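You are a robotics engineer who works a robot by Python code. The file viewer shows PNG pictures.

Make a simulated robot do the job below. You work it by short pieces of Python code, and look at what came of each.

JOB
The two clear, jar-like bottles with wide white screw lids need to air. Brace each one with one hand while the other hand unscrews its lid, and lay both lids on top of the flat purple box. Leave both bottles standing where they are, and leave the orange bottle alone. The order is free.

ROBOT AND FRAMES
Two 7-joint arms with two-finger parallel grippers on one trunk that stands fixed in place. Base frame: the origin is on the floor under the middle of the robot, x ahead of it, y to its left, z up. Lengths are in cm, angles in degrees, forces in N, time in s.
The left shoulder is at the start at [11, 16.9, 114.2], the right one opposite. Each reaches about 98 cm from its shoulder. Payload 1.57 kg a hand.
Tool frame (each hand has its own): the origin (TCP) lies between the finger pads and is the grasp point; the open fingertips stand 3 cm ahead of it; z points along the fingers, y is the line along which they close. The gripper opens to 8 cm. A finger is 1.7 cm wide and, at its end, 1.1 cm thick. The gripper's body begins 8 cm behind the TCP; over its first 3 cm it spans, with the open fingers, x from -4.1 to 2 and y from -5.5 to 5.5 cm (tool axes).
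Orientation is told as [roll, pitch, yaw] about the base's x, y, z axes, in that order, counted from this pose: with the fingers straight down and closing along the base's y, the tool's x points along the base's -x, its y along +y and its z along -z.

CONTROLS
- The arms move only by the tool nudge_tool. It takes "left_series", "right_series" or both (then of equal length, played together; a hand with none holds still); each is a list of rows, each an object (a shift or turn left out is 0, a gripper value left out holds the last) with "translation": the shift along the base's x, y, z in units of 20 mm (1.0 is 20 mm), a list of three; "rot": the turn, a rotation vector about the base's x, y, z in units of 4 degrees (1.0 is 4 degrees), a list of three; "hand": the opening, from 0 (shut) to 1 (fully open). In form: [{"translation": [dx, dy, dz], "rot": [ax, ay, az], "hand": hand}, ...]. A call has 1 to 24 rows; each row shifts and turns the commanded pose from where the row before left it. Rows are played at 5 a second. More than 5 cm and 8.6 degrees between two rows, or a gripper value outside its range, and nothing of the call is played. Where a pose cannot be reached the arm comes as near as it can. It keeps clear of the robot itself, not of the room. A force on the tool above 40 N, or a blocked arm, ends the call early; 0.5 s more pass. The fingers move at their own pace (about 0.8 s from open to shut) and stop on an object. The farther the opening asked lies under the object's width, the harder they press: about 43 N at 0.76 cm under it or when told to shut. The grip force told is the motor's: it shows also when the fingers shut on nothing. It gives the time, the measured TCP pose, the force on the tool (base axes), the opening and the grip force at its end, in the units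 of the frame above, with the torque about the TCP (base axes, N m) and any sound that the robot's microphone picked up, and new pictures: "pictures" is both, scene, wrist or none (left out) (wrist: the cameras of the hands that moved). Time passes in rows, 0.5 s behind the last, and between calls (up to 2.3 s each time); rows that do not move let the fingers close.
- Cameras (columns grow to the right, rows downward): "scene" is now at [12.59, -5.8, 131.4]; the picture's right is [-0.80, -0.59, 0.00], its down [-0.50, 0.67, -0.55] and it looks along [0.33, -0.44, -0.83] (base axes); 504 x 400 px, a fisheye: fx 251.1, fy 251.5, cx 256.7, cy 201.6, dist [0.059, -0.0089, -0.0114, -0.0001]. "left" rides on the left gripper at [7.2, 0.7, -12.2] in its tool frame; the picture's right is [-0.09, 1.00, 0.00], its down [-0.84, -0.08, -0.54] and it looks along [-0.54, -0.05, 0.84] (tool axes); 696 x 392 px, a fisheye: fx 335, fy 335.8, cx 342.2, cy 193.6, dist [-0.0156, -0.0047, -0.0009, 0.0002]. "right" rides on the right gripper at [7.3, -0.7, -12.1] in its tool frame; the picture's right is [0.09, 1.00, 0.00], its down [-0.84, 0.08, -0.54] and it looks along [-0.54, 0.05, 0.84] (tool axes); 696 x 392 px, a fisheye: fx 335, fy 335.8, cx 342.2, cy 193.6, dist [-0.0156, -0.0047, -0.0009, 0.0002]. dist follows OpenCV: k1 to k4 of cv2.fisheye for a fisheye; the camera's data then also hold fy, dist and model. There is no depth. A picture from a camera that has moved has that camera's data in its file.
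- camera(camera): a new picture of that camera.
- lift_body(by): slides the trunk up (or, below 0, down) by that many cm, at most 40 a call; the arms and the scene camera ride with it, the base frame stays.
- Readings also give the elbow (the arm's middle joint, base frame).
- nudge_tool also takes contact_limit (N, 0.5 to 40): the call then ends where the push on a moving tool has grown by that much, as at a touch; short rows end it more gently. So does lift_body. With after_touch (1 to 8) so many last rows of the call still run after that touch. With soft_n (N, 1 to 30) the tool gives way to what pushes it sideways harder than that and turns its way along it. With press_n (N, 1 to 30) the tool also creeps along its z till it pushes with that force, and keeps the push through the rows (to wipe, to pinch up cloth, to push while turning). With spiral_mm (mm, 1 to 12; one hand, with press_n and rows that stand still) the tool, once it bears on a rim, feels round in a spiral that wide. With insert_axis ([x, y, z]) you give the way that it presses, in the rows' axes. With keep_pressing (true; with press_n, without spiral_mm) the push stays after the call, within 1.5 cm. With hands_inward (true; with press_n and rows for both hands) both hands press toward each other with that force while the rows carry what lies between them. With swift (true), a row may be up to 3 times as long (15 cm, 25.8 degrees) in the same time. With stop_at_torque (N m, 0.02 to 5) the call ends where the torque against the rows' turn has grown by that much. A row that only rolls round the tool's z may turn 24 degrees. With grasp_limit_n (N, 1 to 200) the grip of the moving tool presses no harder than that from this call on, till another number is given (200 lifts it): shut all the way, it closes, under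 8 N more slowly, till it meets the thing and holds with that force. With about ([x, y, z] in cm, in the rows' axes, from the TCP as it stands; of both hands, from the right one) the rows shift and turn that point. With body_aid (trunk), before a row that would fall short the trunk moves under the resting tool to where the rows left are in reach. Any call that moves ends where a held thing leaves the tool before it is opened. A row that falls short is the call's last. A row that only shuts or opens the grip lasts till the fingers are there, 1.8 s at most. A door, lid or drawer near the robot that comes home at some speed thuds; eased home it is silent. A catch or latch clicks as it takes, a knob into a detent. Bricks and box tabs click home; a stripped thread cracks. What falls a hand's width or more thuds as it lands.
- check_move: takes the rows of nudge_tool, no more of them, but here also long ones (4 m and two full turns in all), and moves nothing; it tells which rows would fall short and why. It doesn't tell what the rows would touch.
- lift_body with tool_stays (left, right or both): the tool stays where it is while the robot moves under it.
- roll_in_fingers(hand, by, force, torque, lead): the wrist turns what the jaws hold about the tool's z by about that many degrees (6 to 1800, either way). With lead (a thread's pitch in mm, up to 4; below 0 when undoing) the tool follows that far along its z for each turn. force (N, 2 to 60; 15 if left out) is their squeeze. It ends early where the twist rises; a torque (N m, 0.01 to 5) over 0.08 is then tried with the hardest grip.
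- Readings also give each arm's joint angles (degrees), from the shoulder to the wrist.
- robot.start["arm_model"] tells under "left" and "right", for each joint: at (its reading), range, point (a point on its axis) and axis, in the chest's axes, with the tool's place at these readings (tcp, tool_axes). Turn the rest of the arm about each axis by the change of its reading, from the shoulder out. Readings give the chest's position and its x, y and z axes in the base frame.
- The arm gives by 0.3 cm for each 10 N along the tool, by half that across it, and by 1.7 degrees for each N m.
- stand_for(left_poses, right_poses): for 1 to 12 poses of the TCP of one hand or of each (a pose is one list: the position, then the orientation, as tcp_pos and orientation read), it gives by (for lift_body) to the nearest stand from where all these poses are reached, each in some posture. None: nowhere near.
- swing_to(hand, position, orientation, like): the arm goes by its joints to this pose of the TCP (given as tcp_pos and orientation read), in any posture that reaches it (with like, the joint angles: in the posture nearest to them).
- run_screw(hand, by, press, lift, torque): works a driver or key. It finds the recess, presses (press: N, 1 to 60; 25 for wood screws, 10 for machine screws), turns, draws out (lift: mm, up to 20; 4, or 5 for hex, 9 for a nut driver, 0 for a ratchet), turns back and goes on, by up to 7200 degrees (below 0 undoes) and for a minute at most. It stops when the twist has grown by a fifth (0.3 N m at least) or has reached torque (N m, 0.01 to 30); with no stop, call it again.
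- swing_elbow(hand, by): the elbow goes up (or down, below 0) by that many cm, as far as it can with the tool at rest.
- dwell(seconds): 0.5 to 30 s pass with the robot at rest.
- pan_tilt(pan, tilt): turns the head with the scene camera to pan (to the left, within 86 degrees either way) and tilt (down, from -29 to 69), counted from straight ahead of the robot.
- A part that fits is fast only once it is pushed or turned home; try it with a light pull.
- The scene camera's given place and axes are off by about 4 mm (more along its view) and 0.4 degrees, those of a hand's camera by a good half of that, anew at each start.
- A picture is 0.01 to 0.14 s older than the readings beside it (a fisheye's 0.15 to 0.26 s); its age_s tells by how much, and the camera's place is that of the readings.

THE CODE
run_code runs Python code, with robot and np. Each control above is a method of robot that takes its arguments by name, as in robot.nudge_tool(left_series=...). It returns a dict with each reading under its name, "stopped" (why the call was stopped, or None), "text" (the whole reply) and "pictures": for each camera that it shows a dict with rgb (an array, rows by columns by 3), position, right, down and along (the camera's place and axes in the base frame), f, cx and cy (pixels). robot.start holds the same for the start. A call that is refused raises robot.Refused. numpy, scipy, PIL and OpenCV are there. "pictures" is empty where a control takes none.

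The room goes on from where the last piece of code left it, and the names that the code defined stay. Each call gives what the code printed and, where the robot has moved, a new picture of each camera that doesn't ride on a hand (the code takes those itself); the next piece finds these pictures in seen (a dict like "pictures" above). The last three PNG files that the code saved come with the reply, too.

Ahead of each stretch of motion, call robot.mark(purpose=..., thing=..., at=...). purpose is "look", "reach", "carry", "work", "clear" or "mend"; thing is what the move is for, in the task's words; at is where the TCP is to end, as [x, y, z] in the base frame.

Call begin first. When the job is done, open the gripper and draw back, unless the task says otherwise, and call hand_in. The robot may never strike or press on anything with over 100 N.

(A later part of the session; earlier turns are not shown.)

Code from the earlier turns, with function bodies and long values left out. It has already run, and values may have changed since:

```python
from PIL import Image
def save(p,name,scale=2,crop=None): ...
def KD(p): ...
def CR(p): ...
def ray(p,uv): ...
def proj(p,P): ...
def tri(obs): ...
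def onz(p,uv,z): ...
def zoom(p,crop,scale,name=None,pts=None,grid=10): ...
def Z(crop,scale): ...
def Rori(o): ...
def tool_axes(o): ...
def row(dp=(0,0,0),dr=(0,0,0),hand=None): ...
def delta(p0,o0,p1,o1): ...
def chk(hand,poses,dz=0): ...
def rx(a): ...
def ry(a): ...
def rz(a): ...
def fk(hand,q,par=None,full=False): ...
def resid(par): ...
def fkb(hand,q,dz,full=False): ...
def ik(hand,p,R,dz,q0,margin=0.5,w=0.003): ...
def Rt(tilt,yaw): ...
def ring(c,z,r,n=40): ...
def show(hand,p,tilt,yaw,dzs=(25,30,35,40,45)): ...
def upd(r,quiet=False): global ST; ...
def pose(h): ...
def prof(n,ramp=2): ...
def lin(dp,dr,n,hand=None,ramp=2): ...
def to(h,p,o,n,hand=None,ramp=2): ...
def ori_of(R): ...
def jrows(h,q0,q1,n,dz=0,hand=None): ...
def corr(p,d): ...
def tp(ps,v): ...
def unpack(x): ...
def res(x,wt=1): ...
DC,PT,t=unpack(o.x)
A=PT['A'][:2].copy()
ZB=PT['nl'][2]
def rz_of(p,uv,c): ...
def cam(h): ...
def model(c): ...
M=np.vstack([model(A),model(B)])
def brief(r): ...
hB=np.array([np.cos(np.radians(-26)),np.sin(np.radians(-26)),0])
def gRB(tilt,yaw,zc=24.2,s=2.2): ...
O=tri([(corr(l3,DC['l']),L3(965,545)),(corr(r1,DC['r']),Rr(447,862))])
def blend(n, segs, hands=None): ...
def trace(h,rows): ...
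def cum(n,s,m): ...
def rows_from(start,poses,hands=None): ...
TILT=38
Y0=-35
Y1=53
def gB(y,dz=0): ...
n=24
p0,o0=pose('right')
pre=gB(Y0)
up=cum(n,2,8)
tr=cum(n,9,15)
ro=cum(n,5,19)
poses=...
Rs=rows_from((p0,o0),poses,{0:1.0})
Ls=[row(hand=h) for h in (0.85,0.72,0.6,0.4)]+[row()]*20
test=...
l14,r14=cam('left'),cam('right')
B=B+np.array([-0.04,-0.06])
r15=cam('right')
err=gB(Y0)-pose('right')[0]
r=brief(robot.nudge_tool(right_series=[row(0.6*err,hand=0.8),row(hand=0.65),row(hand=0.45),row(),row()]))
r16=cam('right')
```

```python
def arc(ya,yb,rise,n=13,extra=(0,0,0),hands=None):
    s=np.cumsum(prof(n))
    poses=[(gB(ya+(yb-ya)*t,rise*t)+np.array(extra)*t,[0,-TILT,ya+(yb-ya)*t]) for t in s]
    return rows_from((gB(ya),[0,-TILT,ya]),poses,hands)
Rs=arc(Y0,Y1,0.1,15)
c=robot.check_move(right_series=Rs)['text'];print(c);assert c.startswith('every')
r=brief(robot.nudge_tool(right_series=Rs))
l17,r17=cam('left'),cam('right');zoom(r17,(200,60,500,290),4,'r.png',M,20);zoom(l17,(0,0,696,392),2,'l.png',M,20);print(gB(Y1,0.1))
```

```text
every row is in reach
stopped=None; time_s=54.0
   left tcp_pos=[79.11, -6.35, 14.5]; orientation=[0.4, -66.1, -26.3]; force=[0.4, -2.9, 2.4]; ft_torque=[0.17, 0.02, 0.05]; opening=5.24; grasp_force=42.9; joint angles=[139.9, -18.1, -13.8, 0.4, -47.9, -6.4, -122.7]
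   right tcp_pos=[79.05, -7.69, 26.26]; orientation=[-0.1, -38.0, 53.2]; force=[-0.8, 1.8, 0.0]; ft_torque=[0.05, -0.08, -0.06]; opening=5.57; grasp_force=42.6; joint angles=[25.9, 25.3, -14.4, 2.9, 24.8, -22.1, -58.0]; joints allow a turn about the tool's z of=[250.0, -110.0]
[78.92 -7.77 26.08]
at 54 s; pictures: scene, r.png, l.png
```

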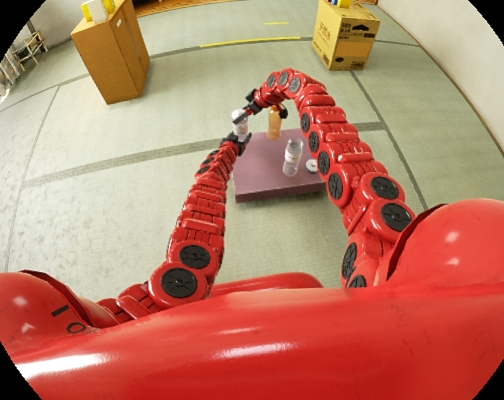

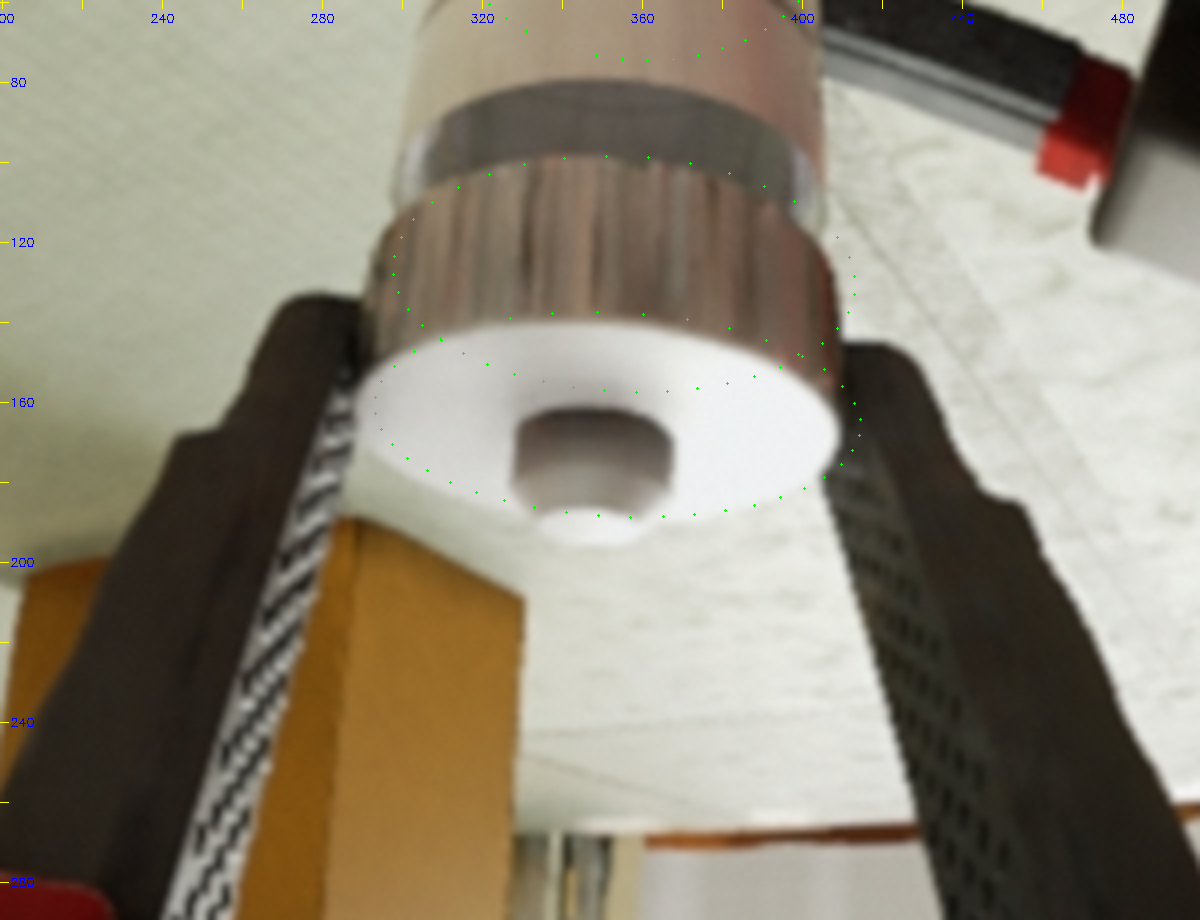

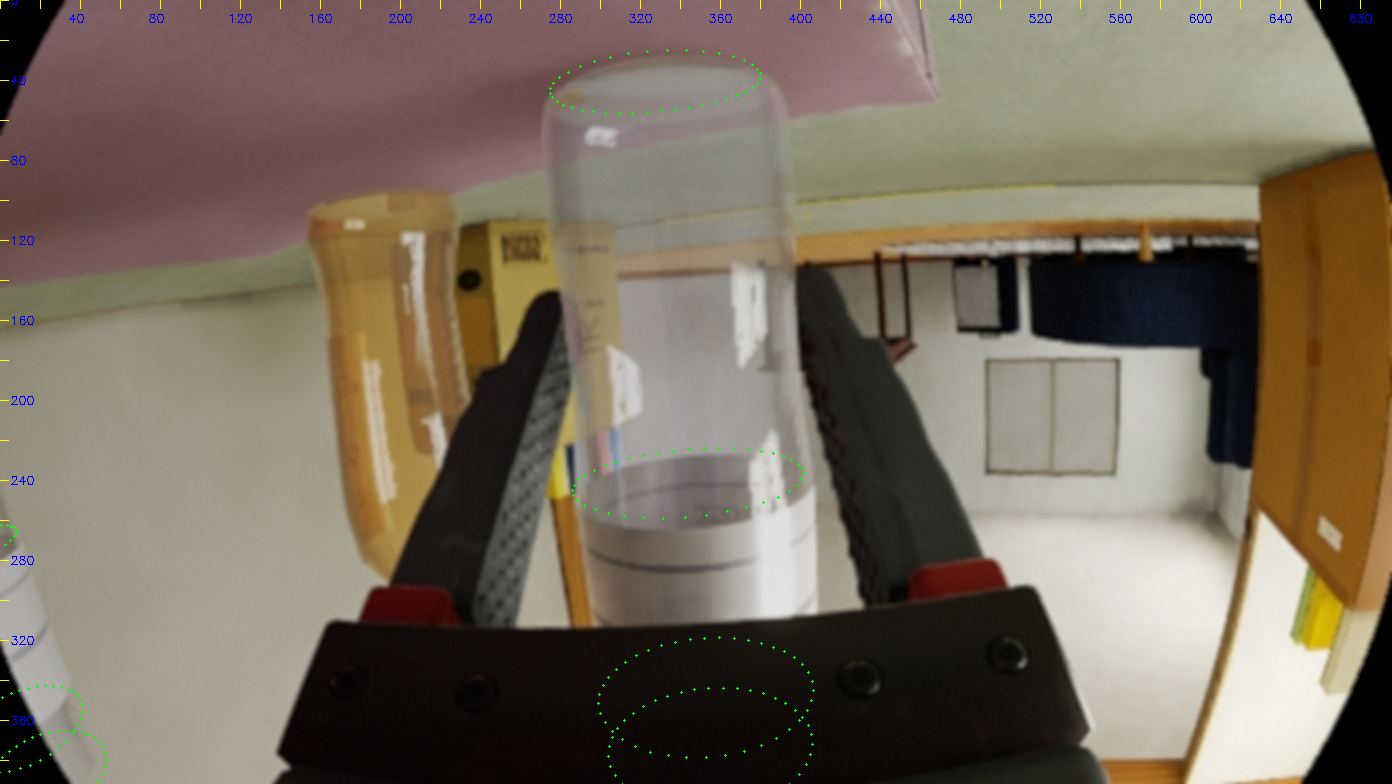

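```python
ycur=Y1;Y0,Y1=-38,56;pics=[]
def regrip():
    global ycur
    Rs=[row(hand=0.93),row(),row()]+arc(ycur,Y0,-0.04,14)+[row(hand=0.75),row(hand=0.45),row(),row()]
    c=robot.check_move(right_series=Rs)['text'];assert c.startswith('every'),c
    r=brief(robot.nudge_tool(right_series=Rs));ycur=Y0
    pics.append(cam('right'))
    assert not r['stopped'] and 5.35<r['right_opening']<5.9 and np.linalg.norm(r['right_force'])<10
def stroke(rise=0.1):
    global ycur
    Rs=arc(Y0,Y1,rise,14)
    c=robot.check_move(right_series=Rs)['text'];assert c.startswith('every'),c
    r=brief(robot.nudge_tool(right_series=Rs));ycur=Y1
    pics.append(cam('right'))
    assert not r['stopped'] and np.linalg.norm(r['right_force'])<10
try:
    for k in range(2):
        regrip();stroke()
finally:
    Image.fromarray(np.hstack([zoom(p,(280,60,420,220),3) for p in pics])).save('r.png')
```

```text
stopped=None; time_s=59.5
   left tcp_pos=[79.04, -6.28, 14.48]; orientation=[0.2, -66.3, -26.0]; force=[-2.4, 0.5, 4.2]; mean force=[-1.23, -0.33, 3.3]; ft_torque=[0.02, 0.0, -0.01]; opening=5.24; grasp_force=42.4; joint angles=[139.7, -18.0, -13.9, 0.4, -47.2, -6.5, -123.1]
   right tcp_pos=[78.67, -5.78, 26.17]; orientation=[0.0, -37.8, -38.0]; force=[0.8, 0.4, 0.1]; mean force=[1.04, 0.14, -0.02]; ft_torque=[0.01, -0.02, 0.02]; opening=5.57; grasp_force=43.0; joint angles=[-0.3, 25.7, -14.8, 2.3, -42.3, -25.0, 72.9]; joints allow a turn about the tool's z of=[110.0, -250.0]
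stopped=None; time_s=63.0
   left tcp_pos=[79.07, -6.38, 14.33]; orientation=[0.2, -66.0, -26.2]; force=[1.5, -1.6, 2.6]; ft_torque=[0.16, 0.09, 0.04]; opening=5.23; grasp_force=42.6; joint angles=[140.3, -18.2, -13.5, 0.6, -47.3, -6.5, -123.8]
   right tcp_pos=[79.01, -7.89, 26.21]; orientation=[0.0, -37.8, 55.9]; force=[-0.5, 1.8, -0.5]; ft_torque=[-0.03, 0.06, -0.01]; opening=5.57; grasp_force=43.3; joint angles=[21.2, 26.1, -10.9, 2.0, 28.8, -22.5, -63.3]; joints allow a turn about the tool's z of=[250.0, -110.0]
stopped=None; time_s=68.2
   left tcp_pos=[79.03, -6.23, 14.4]; orientation=[-0.5, -66.2, -25.5]; force=[-0.1, 1.1, 3.1]; mean force=[-0.24, 0.47, 2.99]; ft_torque=[-0.04, 0.01, -0.01]; opening=5.23; grasp_force=42.4; joint angles=[139.6, -18.2, -14.0, 0.8, -46.6, -6.7, -124.0]
   right tcp_pos=[78.73, -5.72, 26.31]; orientation=[-0.6, -37.9, -37.8]; force=[-0.6, -1.2, 1.2]; mean force=[-0.07, -0.76, 0.33]; ft_torque=[-0.01, -0.03, -0.04]; opening=5.57; grasp_force=42.7; joint angles=[0.2, 27.4, -15.2, 0.0, -41.3, -23.9, 76.8]; joints allow a turn about the tool's z of=[110.0, -250.0]
stopped=None; time_s=71.6
   left tcp_pos=[78.97, -6.44, 14.33]; orientation=[-0.4, -65.9, -25.7]; force=[2.2, -1.4, 1.1]; ft_torque=[0.15, 0.04, 0.0]; opening=5.21; grasp_force=41.7; joint angles=[140.2, -18.4, -13.7, 0.9, -46.9, -6.7, -124.2]
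   right tcp_pos=[79.08, -7.68, 26.56]; orientation=[0.1, -38.1, 56.3]; force=[-1.9, 1.9, 1.4]; ft_torque=[0.0, 0.03, 0.0]; opening=5.57; grasp_force=42.4; joint angles=[20.9, 26.2, -10.7, 2.0, 29.6, -22.5, -63.9]; joints allow a turn about the tool's z of=[250.0, -110.0]
at 72 s; pictures: scene, r.png
```

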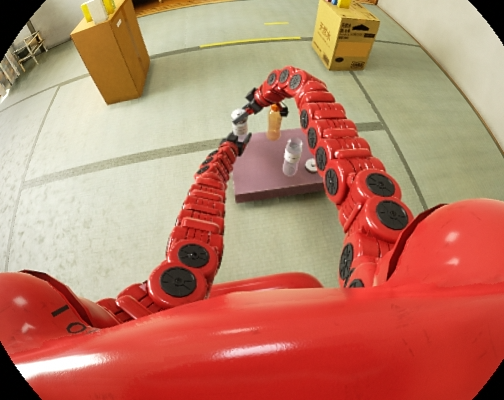

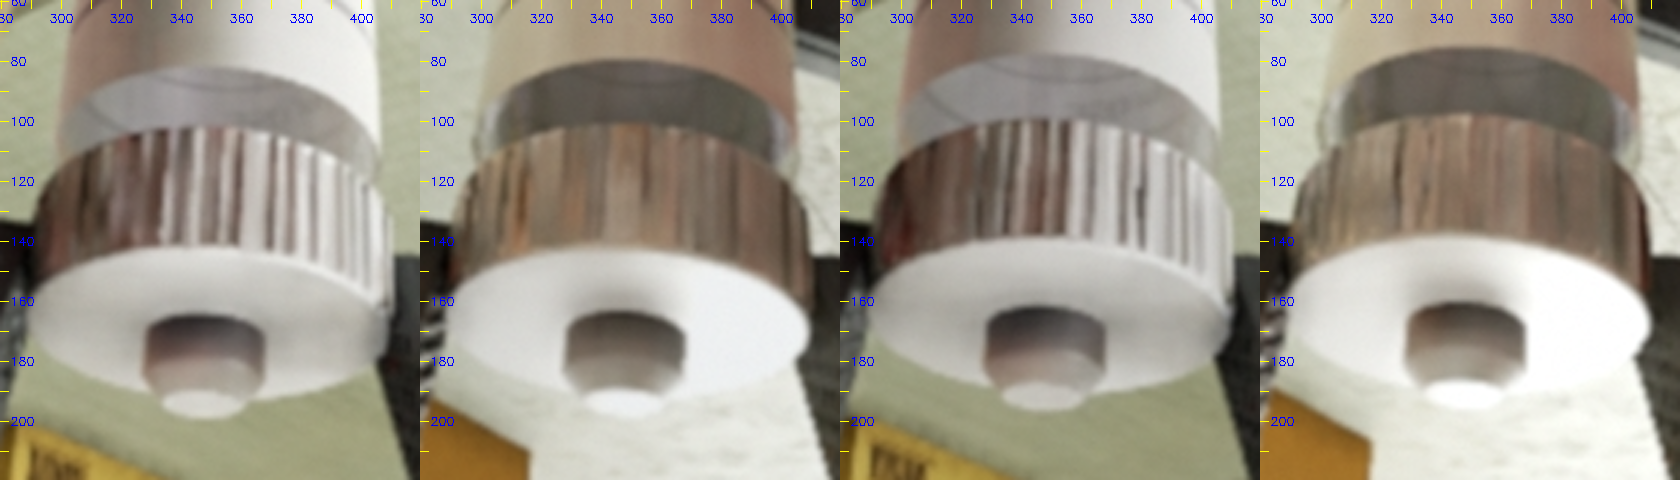

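```python
Rs=[row([0,0,z]) for z in (0.1,0.1,0.12,0.15,0.2,0.3,0.4,0.5,0.5,0.5)]
c=robot.check_move(right_series=Rs)['text'];print(c);assert c.startswith('every')
r=brief(robot.nudge_tool(right_series=Rs,contact_limit=4))
l18,r18=cam('left'),cam('right');zoom(r18,(200,0,500,260),4,'r.png');zoom(l18,(0,0,696,392),2,'l.png',M,20)
```

```text
every row is in reach
stopped=None; time_s=74.1
   left tcp_pos=[79.05, -6.09, 14.42]; orientation=[-0.2, -66.3, -25.8]; force=[-0.2, -0.4, 2.0]; ft_torque=[-0.02, -0.02, -0.01]; opening=5.21; grasp_force=41.7; joint angles=[140.0, -18.1, -13.8, 0.6, -46.6, -6.6, -124.1]
   right tcp_pos=[78.94, -7.81, 29.28]; orientation=[-0.1, -38.0, 56.2]; force=[-0.7, -0.1, 0.2]; ft_torque=[-0.01, -0.01, 0.0]; opening=5.57; grasp_force=43.1; joint angles=[25.0, 26.1, -13.5, 3.5, 26.7, -24.1, -59.3]; joints allow a turn about the tool's z of=[250.0, -110.0]
at 74 s; pictures: scene, r.png, l.png
```

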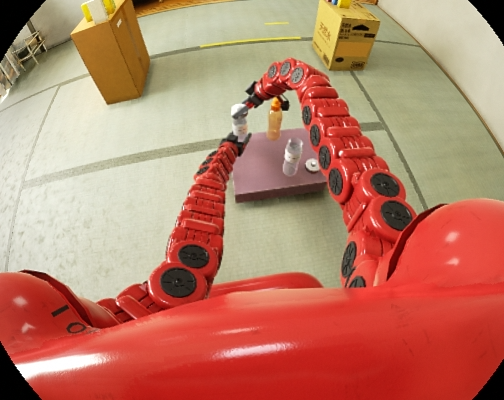

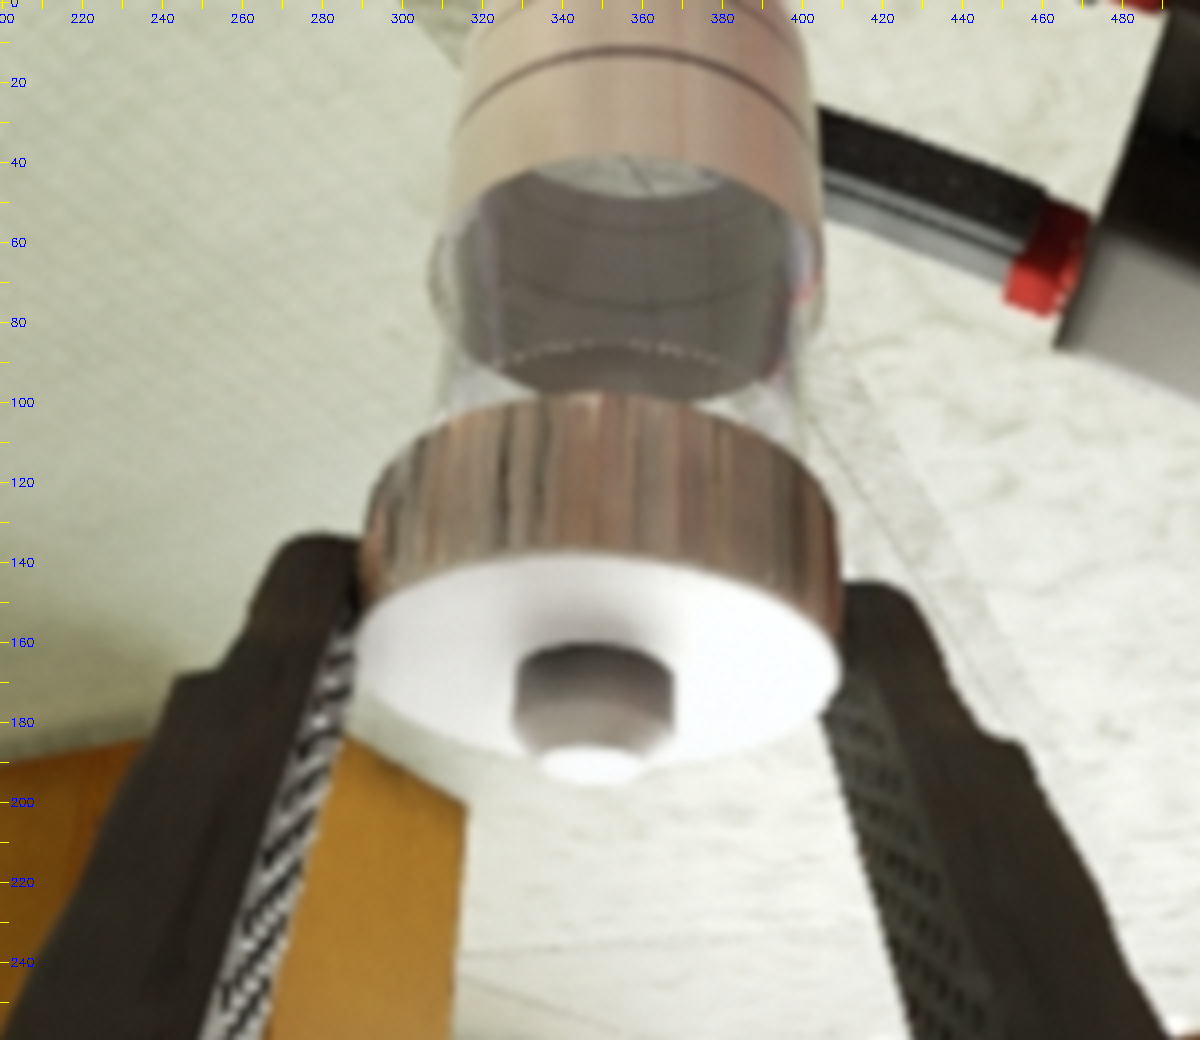

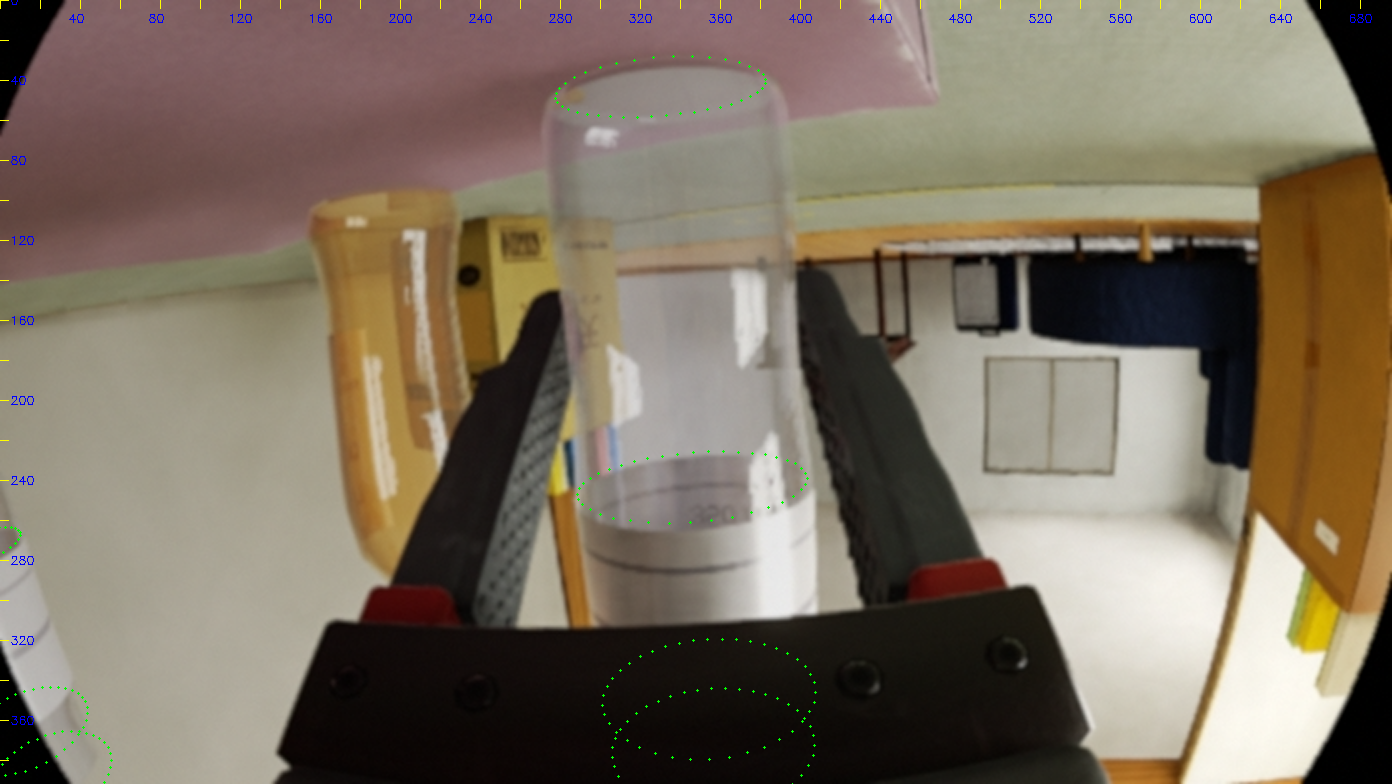

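```python
spotB=np.array([67.0,-9.5]);YP=3
n=24
p0,o0=pose('left');back=-7.2*hB+[0,0,1.0];end=np.array([73,20,19.])
a=cum(n,3,6);b=cum(n,8,9)
Lp=[(p0+back*a[i]+(end-p0-back)*b[i],o0+(np.array([0,-66,0])-o0)*b[i]) for i in range(n)]
Ls=rows_from((p0,o0),Lp,{0:0.75,1:1.0})
p1,o1=pose('right');tB=np.r_[spotB-2.2*Rt(TILT,YP)[:2,2],12.3]
a=cum(n,8,9);b=cum(n,15,9);ro=cum(n,7,10);u=cum(n,6,4)
Rp=[(np.r_[p1[:2]+(tB[:2]-p1[:2])*a[i],p1[2]+0.6*u[i]+(tB[2]-p1[2]-0.6)*b[i]],o1+(np.array([0,-TILT,YP])-o1)*ro[i]) for i in range(n)]
Rs=rows_from((p1,o1),Rp)
print(robot.check_move(left_series=Ls,right_series=Rs)['text'])
for (pl,ol),(pr,orr) in zip(Lp,Rp):
    tips=[tp((pl,ol),[sx*.85,sy,3]) for sx in(-1,1) for sy in (-5,-4,4,5)]
    print(pl,pr,round(min(np.linalg.norm(t[:2]-B) for t in tips)-2.7,1))
```

```text
left hand would fall short: row 12, 13, 14, 15, 16 (row 12: joint 2, 3 at its end (1 is at the shoulder); short by 2.3 cm and 2.0 degrees; another posture of the arm reaches the last pose; with body_aid the robot looks for a place from which the rows are in reach)
[79.05 -6.09 14.42] [78.94 -7.81 29.28] 1.4
[79.05 -6.09 14.42] [78.94 -7.81 29.28] 1.4
[79.05 -6.09 14.42] [78.94 -7.81 29.28] 1.4
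[78.51 -5.83 14.5 ] [78.94 -7.81 29.28] 1.2
[77.43 -5.3  14.67] [78.94 -7.81 29.28] 1.1
[75.81 -4.51 14.92] [78.94 -7.81 29.28] 1.3
[74.2  -3.72 15.17] [78.94 -7.81 29.38] 2.2
[73.12 -3.2  15.34] [78.94 -7.81 29.58] 3.1
[72.6  -1.84 15.59] [78.31 -7.89 29.78] 3.3
[72.64  0.34 15.93] [77.04 -8.06 29.88] 3.4
[72.7   3.62 16.44] [75.14 -8.31 29.88] 4.6
[72.76  6.9  16.95] [73.24 -8.56 29.88] 6.8
[72.82 10.17 17.47] [71.34 -8.82 29.88] 9.7
[72.88 13.45 17.98] [69.45 -9.07 29.88] 12.7
[72.94 16.72 18.49] [67.55 -9.32 29.88] 16.0
[72.98 18.91 18.83] [66.28 -9.49 29.04] 18.2
[73. 20. 19.] [65.65 -9.57 27.37] 19.3
[73. 20. 19.] [65.65 -9.57 24.86] 19.3
[73. 20. 19.] [65.65 -9.57 22.35] 19.3
[73. 20. 19.] [65.65 -9.57 19.83] 19.3
[73. 20. 19.] [65.65 -9.57 17.32] 19.3
[73. 20. 19.] [65.65 -9.57 14.81] 19.3
[73. 20. 19.] [65.65 -9.57 13.14] 19.3
[73. 20. 19.] [65.65 -9.57 12.3 ] 19.3
at 74 s; pictures: scene
```

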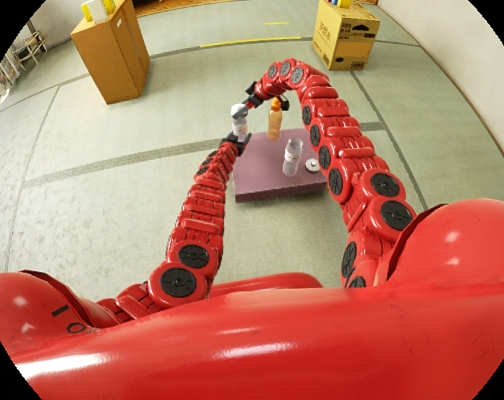

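```python
end=np.array([77.5,20,19.])
a=cum(n,3,6);b=cum(n,8,10);bx=cum(n,10,7)
Lp=[]
for i in range(n):
    d=end-p0-back
    Lp.append((p0+back*a[i]+d*np.array([bx[i],b[i],b[i]]),o0+(np.array([0,-66,-4])-o0)*b[i]))
Ls=rows_from((p0,o0),Lp,{0:0.75,1:1.0})
c=robot.check_move(left_series=Ls,right_series=Rs)['text'];print(c)
cl=[round(min(np.linalg.norm(tp(ps,[sx*.85,sy,3])[:2]-B) for sx in(-1,1) for sy in (-5,-4,4,5))-2.7,1) for ps in Lp];print(np.array(cl))
assert c.startswith('every') and min(cl[7:])>2.5
robot.mark(purpose="carry",thing="lid of far clear bottle to the purple box (left hand lets go and draws back)",at=[float(tB[0]),float(tB[1]),11.4])
r=brief(robot.nudge_tool(left_series=Ls,right_series=Rs))
r19=cam('right');zoom(r19,(0,0,696,392),2,'r.png',np.vstack([M,ring(spotB,ZB,2.9)]),20)
```

```text
every row is in reach
[ 1.4  1.4  1.4  1.2  1.1  1.3  2.2  3.1  3.4  3.4  4.1  5.5  7.5 10.  12.8 15.8 17.8 18.8 18.8 18.8 18.8 18.8 18.8 18.8]
stopped=None; time_s=82.5
   left tcp_pos=[77.55, 19.94, 19.01]; orientation=[-0.3, -66.2, -3.7]; force=[0.5, -0.3, -0.8]; ft_torque=[0.01, 0.02, 0.0]; opening=8.0; grasp_force=0.0; joint angles=[118.5, -18.3, -36.0, 7.6, -40.1, -11.5, -117.0]; joints allow a turn about the tool's z of=[70.0, -310.0]
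   right tcp_pos=[65.64, -9.44, 12.54]; orientation=[-0.1, -38.0, 3.1]; force=[0.6, -0.1, 0.2]; ft_torque=[0.01, -0.01, 0.01]; opening=5.57; grasp_force=43.3; joint angles=[-35.4, 3.5, 24.4, 21.9, 28.5, -22.1, 33.2]; joints allow a turn about the tool's z of=[90.0, -210.0]
at 82 s; pictures: scene, r.png
```

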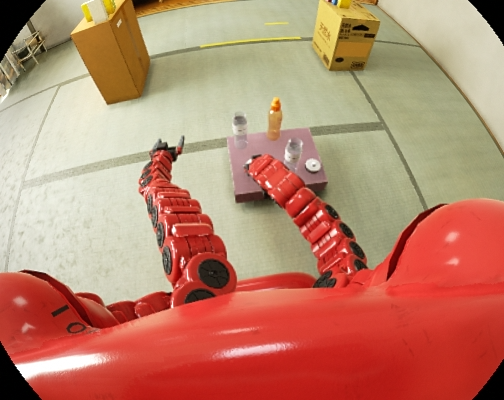

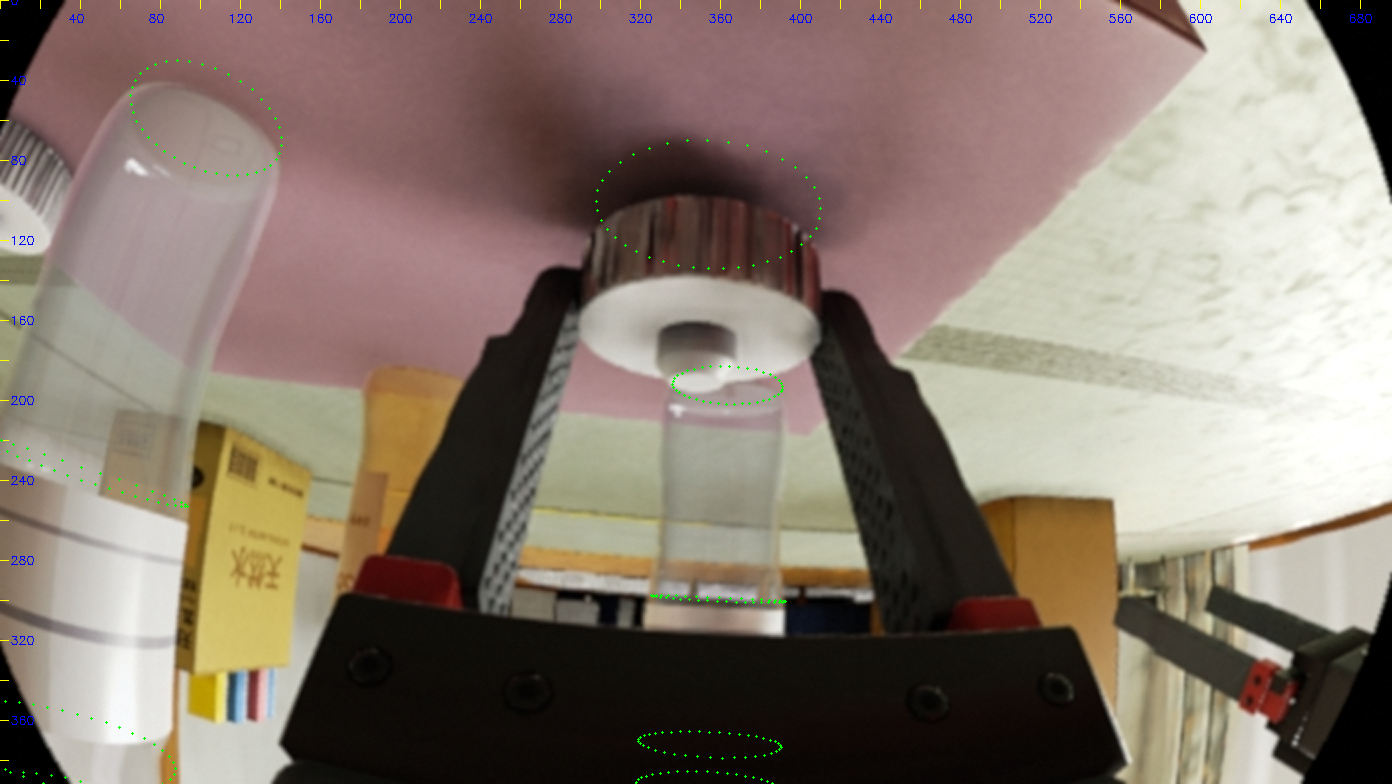

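```python
Rs=[row([0,0,-d]) for d in [0.4,0.3]+[0.12]*10]
r=brief(robot.nudge_tool(right_series=Rs,contact_limit=2.5))
r20=cam('right');zoom(r20,(0,0,696,392),2,'r0.png',np.vstack([M,ring(spotB,ZB,2.9)]),20)
assert r['stopped'] and pose('right')[0][2]<11.9
Rs=[row(hand=0.8),row(hand=1.0),row()]+lin([-2,0,23],[0,0,0],10)
c=robot.check_move(right_series=Rs)['text'];print(c);assert c.startswith('every')
robot.mark(purpose="clear",thing="lid of far clear bottle",at=[63.6,-9.4,34.5])
r=brief(robot.nudge_tool(right_series=Rs))
r21=cam('right');zoom(r21,(0,0,696,392),2,'r.png',M,20)
sF=corr(robot.camera(camera='scene')['pictures']['scene'],DC['s'])
zoom(sF,(210,85,340,210),8,'s.png',np.vstack([ring(A,ZB,2.4),ring(B,ZB,2.4),ring(A,24.7,2.4),ring(B,24.7,2.4),ring(O[0],ZB,2.4)]+[PT[k][None] for k in('nl','nr','fl','fr')]))
```

```text
STOPPED stopped in row 9 (right hand): the force on the tool changed by as much as was asked; the commanded pose now lies on the row's line, as far along as the tool got
stopped=stopped in row 9 (right hand): the force on the tool changed by as much as was asked; the commanded pose now lies on the row's line, as far along as the tool got; time_s=84.7; stopped in row 9 (right hand)=the force on the tool changed by as much as was asked; the commanded pose now lies on the row's line, as far along as the tool got
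   left tcp_pos=[77.54, 19.94, 19.01]; orientation=[-0.4, -66.0, -3.7]; force=[0.3, 0.4, -0.7]; ft_torque=[0.01, 0.03, -0.02]; opening=8.0; grasp_force=0.1; joint angles=[118.5, -18.3, -36.0, 7.6, -40.1, -11.5, -117.0]
   right tcp_pos=[65.77, -9.42, 11.22]; orientation=[-0.1, -38.1, 3.2]; force=[-0.2, -0.9, 1.1]; ft_torque=[-0.01, 0.09, -0.02]; opening=5.57; grasp_force=43.4; joint angles=[-36.6, 3.5, 23.8, 21.0, 27.4, -21.1, 32.5]; joints allow a turn about the tool's z of=[90.0, -210.0]
every row is in reach
stopped=None; time_s=88.4
   left tcp_pos=[77.54, 19.94, 19.01]; orientation=[-0.3, -66.1, -3.6]; force=[-0.7, 0.5, -0.4]; ft_torque=[0.01, -0.03, -0.01]; opening=8.0; grasp_force=0.1; joint angles=[118.5, -18.3, -36.0, 7.6, -40.2, -11.5, -117.0]
   right tcp_pos=[63.92, -9.56, 34.35]; orientation=[0.0, -37.8, 3.2]; force=[-0.3, 0.0, 0.3]; ft_torque=[0.02, -0.02, 0.03]; opening=7.96; grasp_force=0.1; joint angles=[-15.0, 10.2, 28.4, 32.1, 52.4, -36.0, 40.0]; joints allow a turn about the tool's z of=[140.0, -210.0]
at 88 s; pictures: scene, r0.png, r.png, s.png
```

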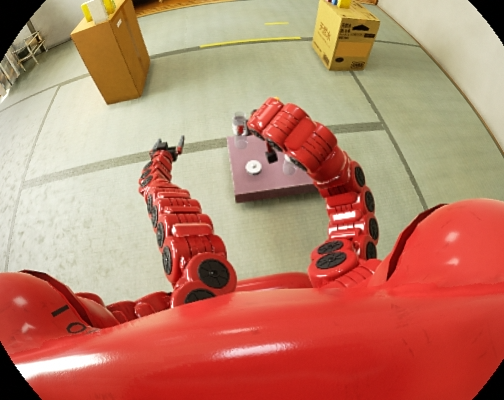

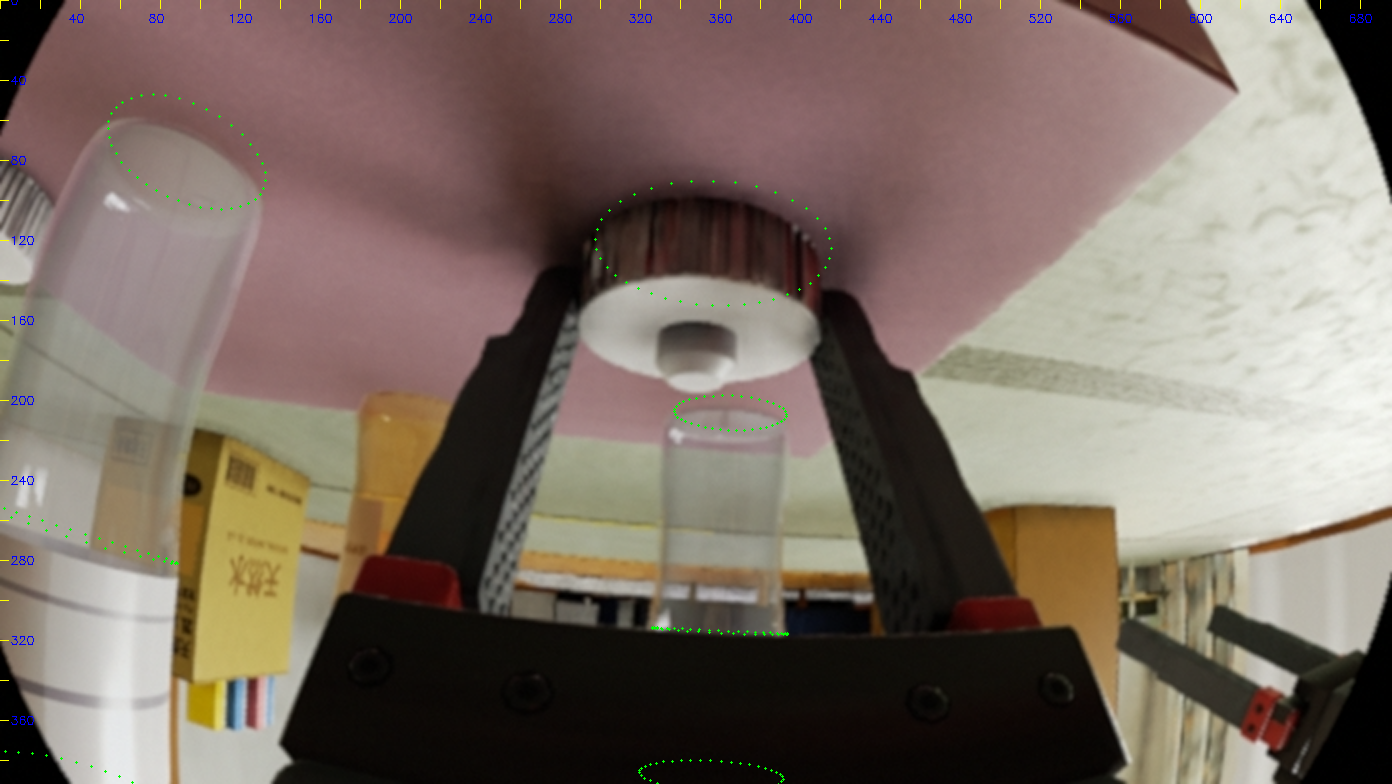

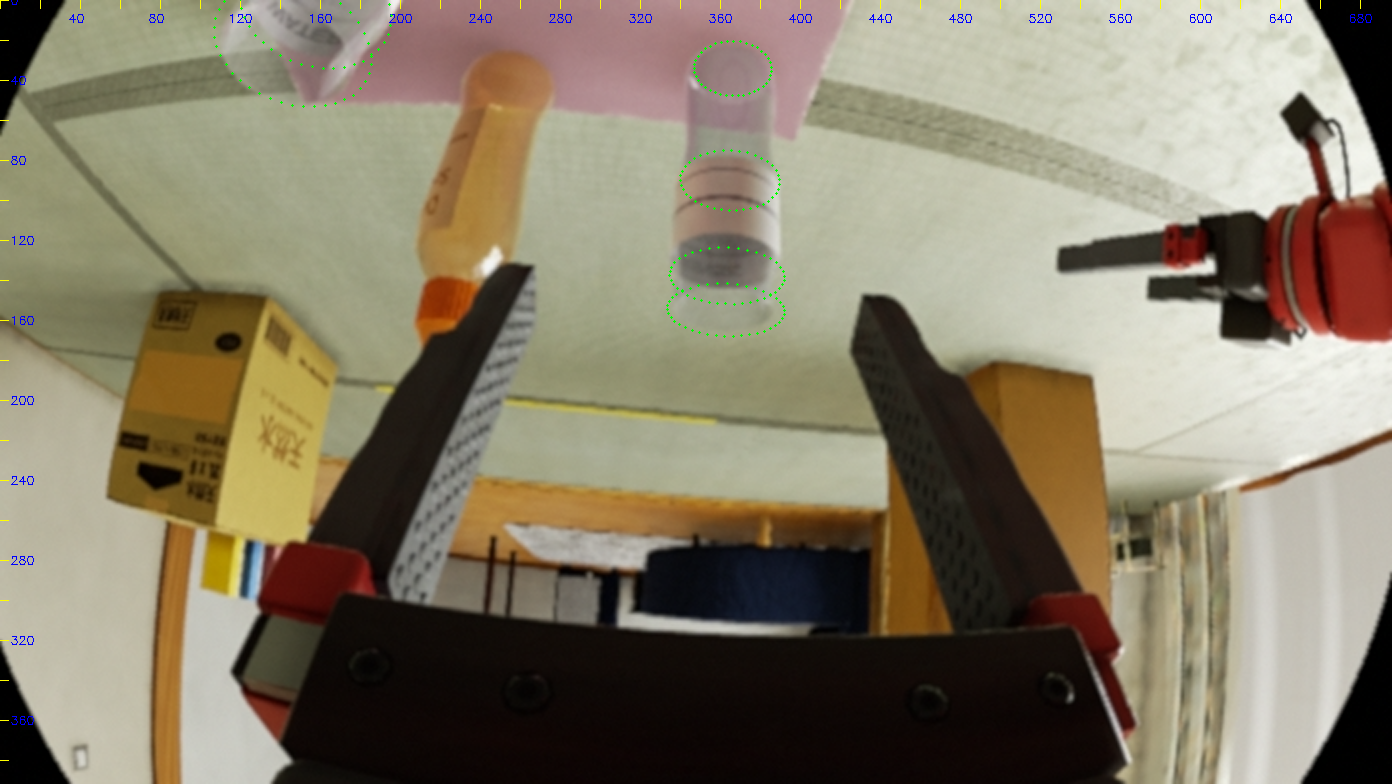

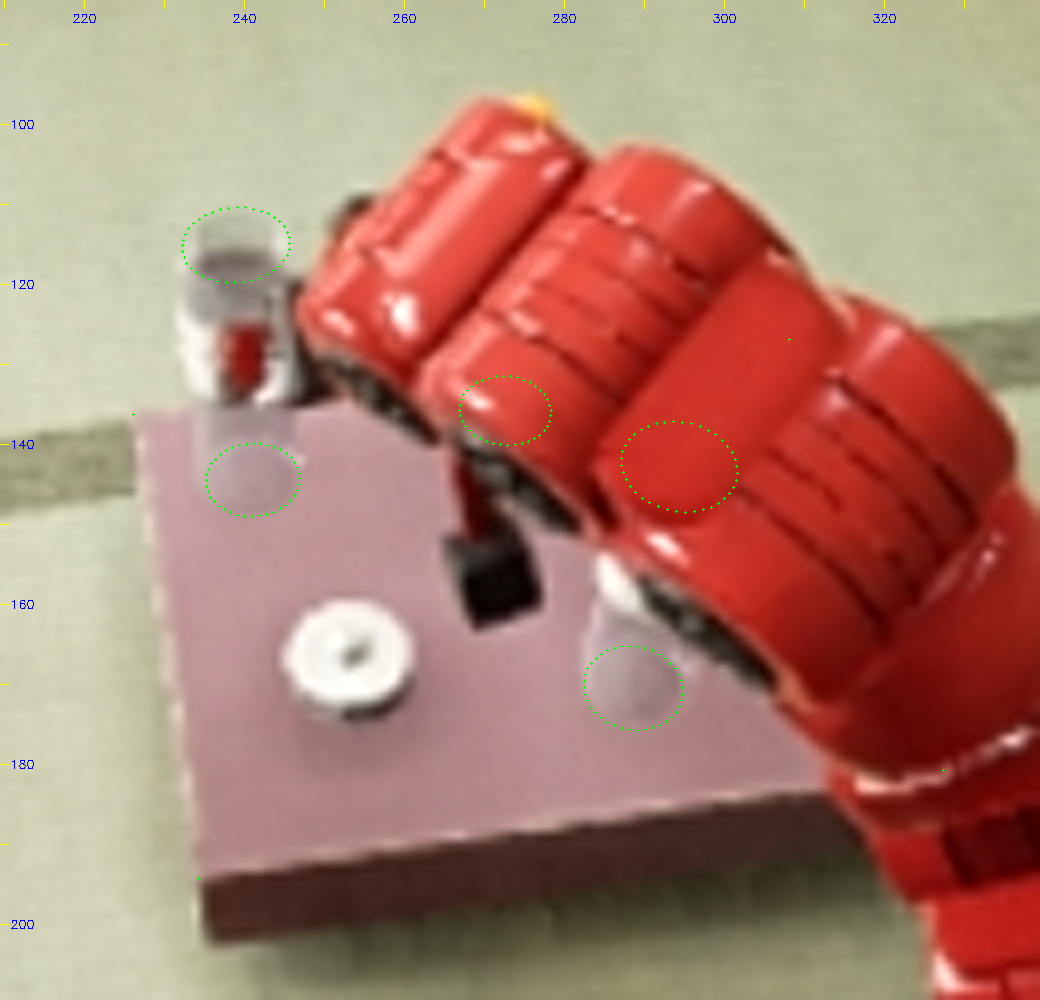

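Request:
hand_in()

```text
Handed in.
```

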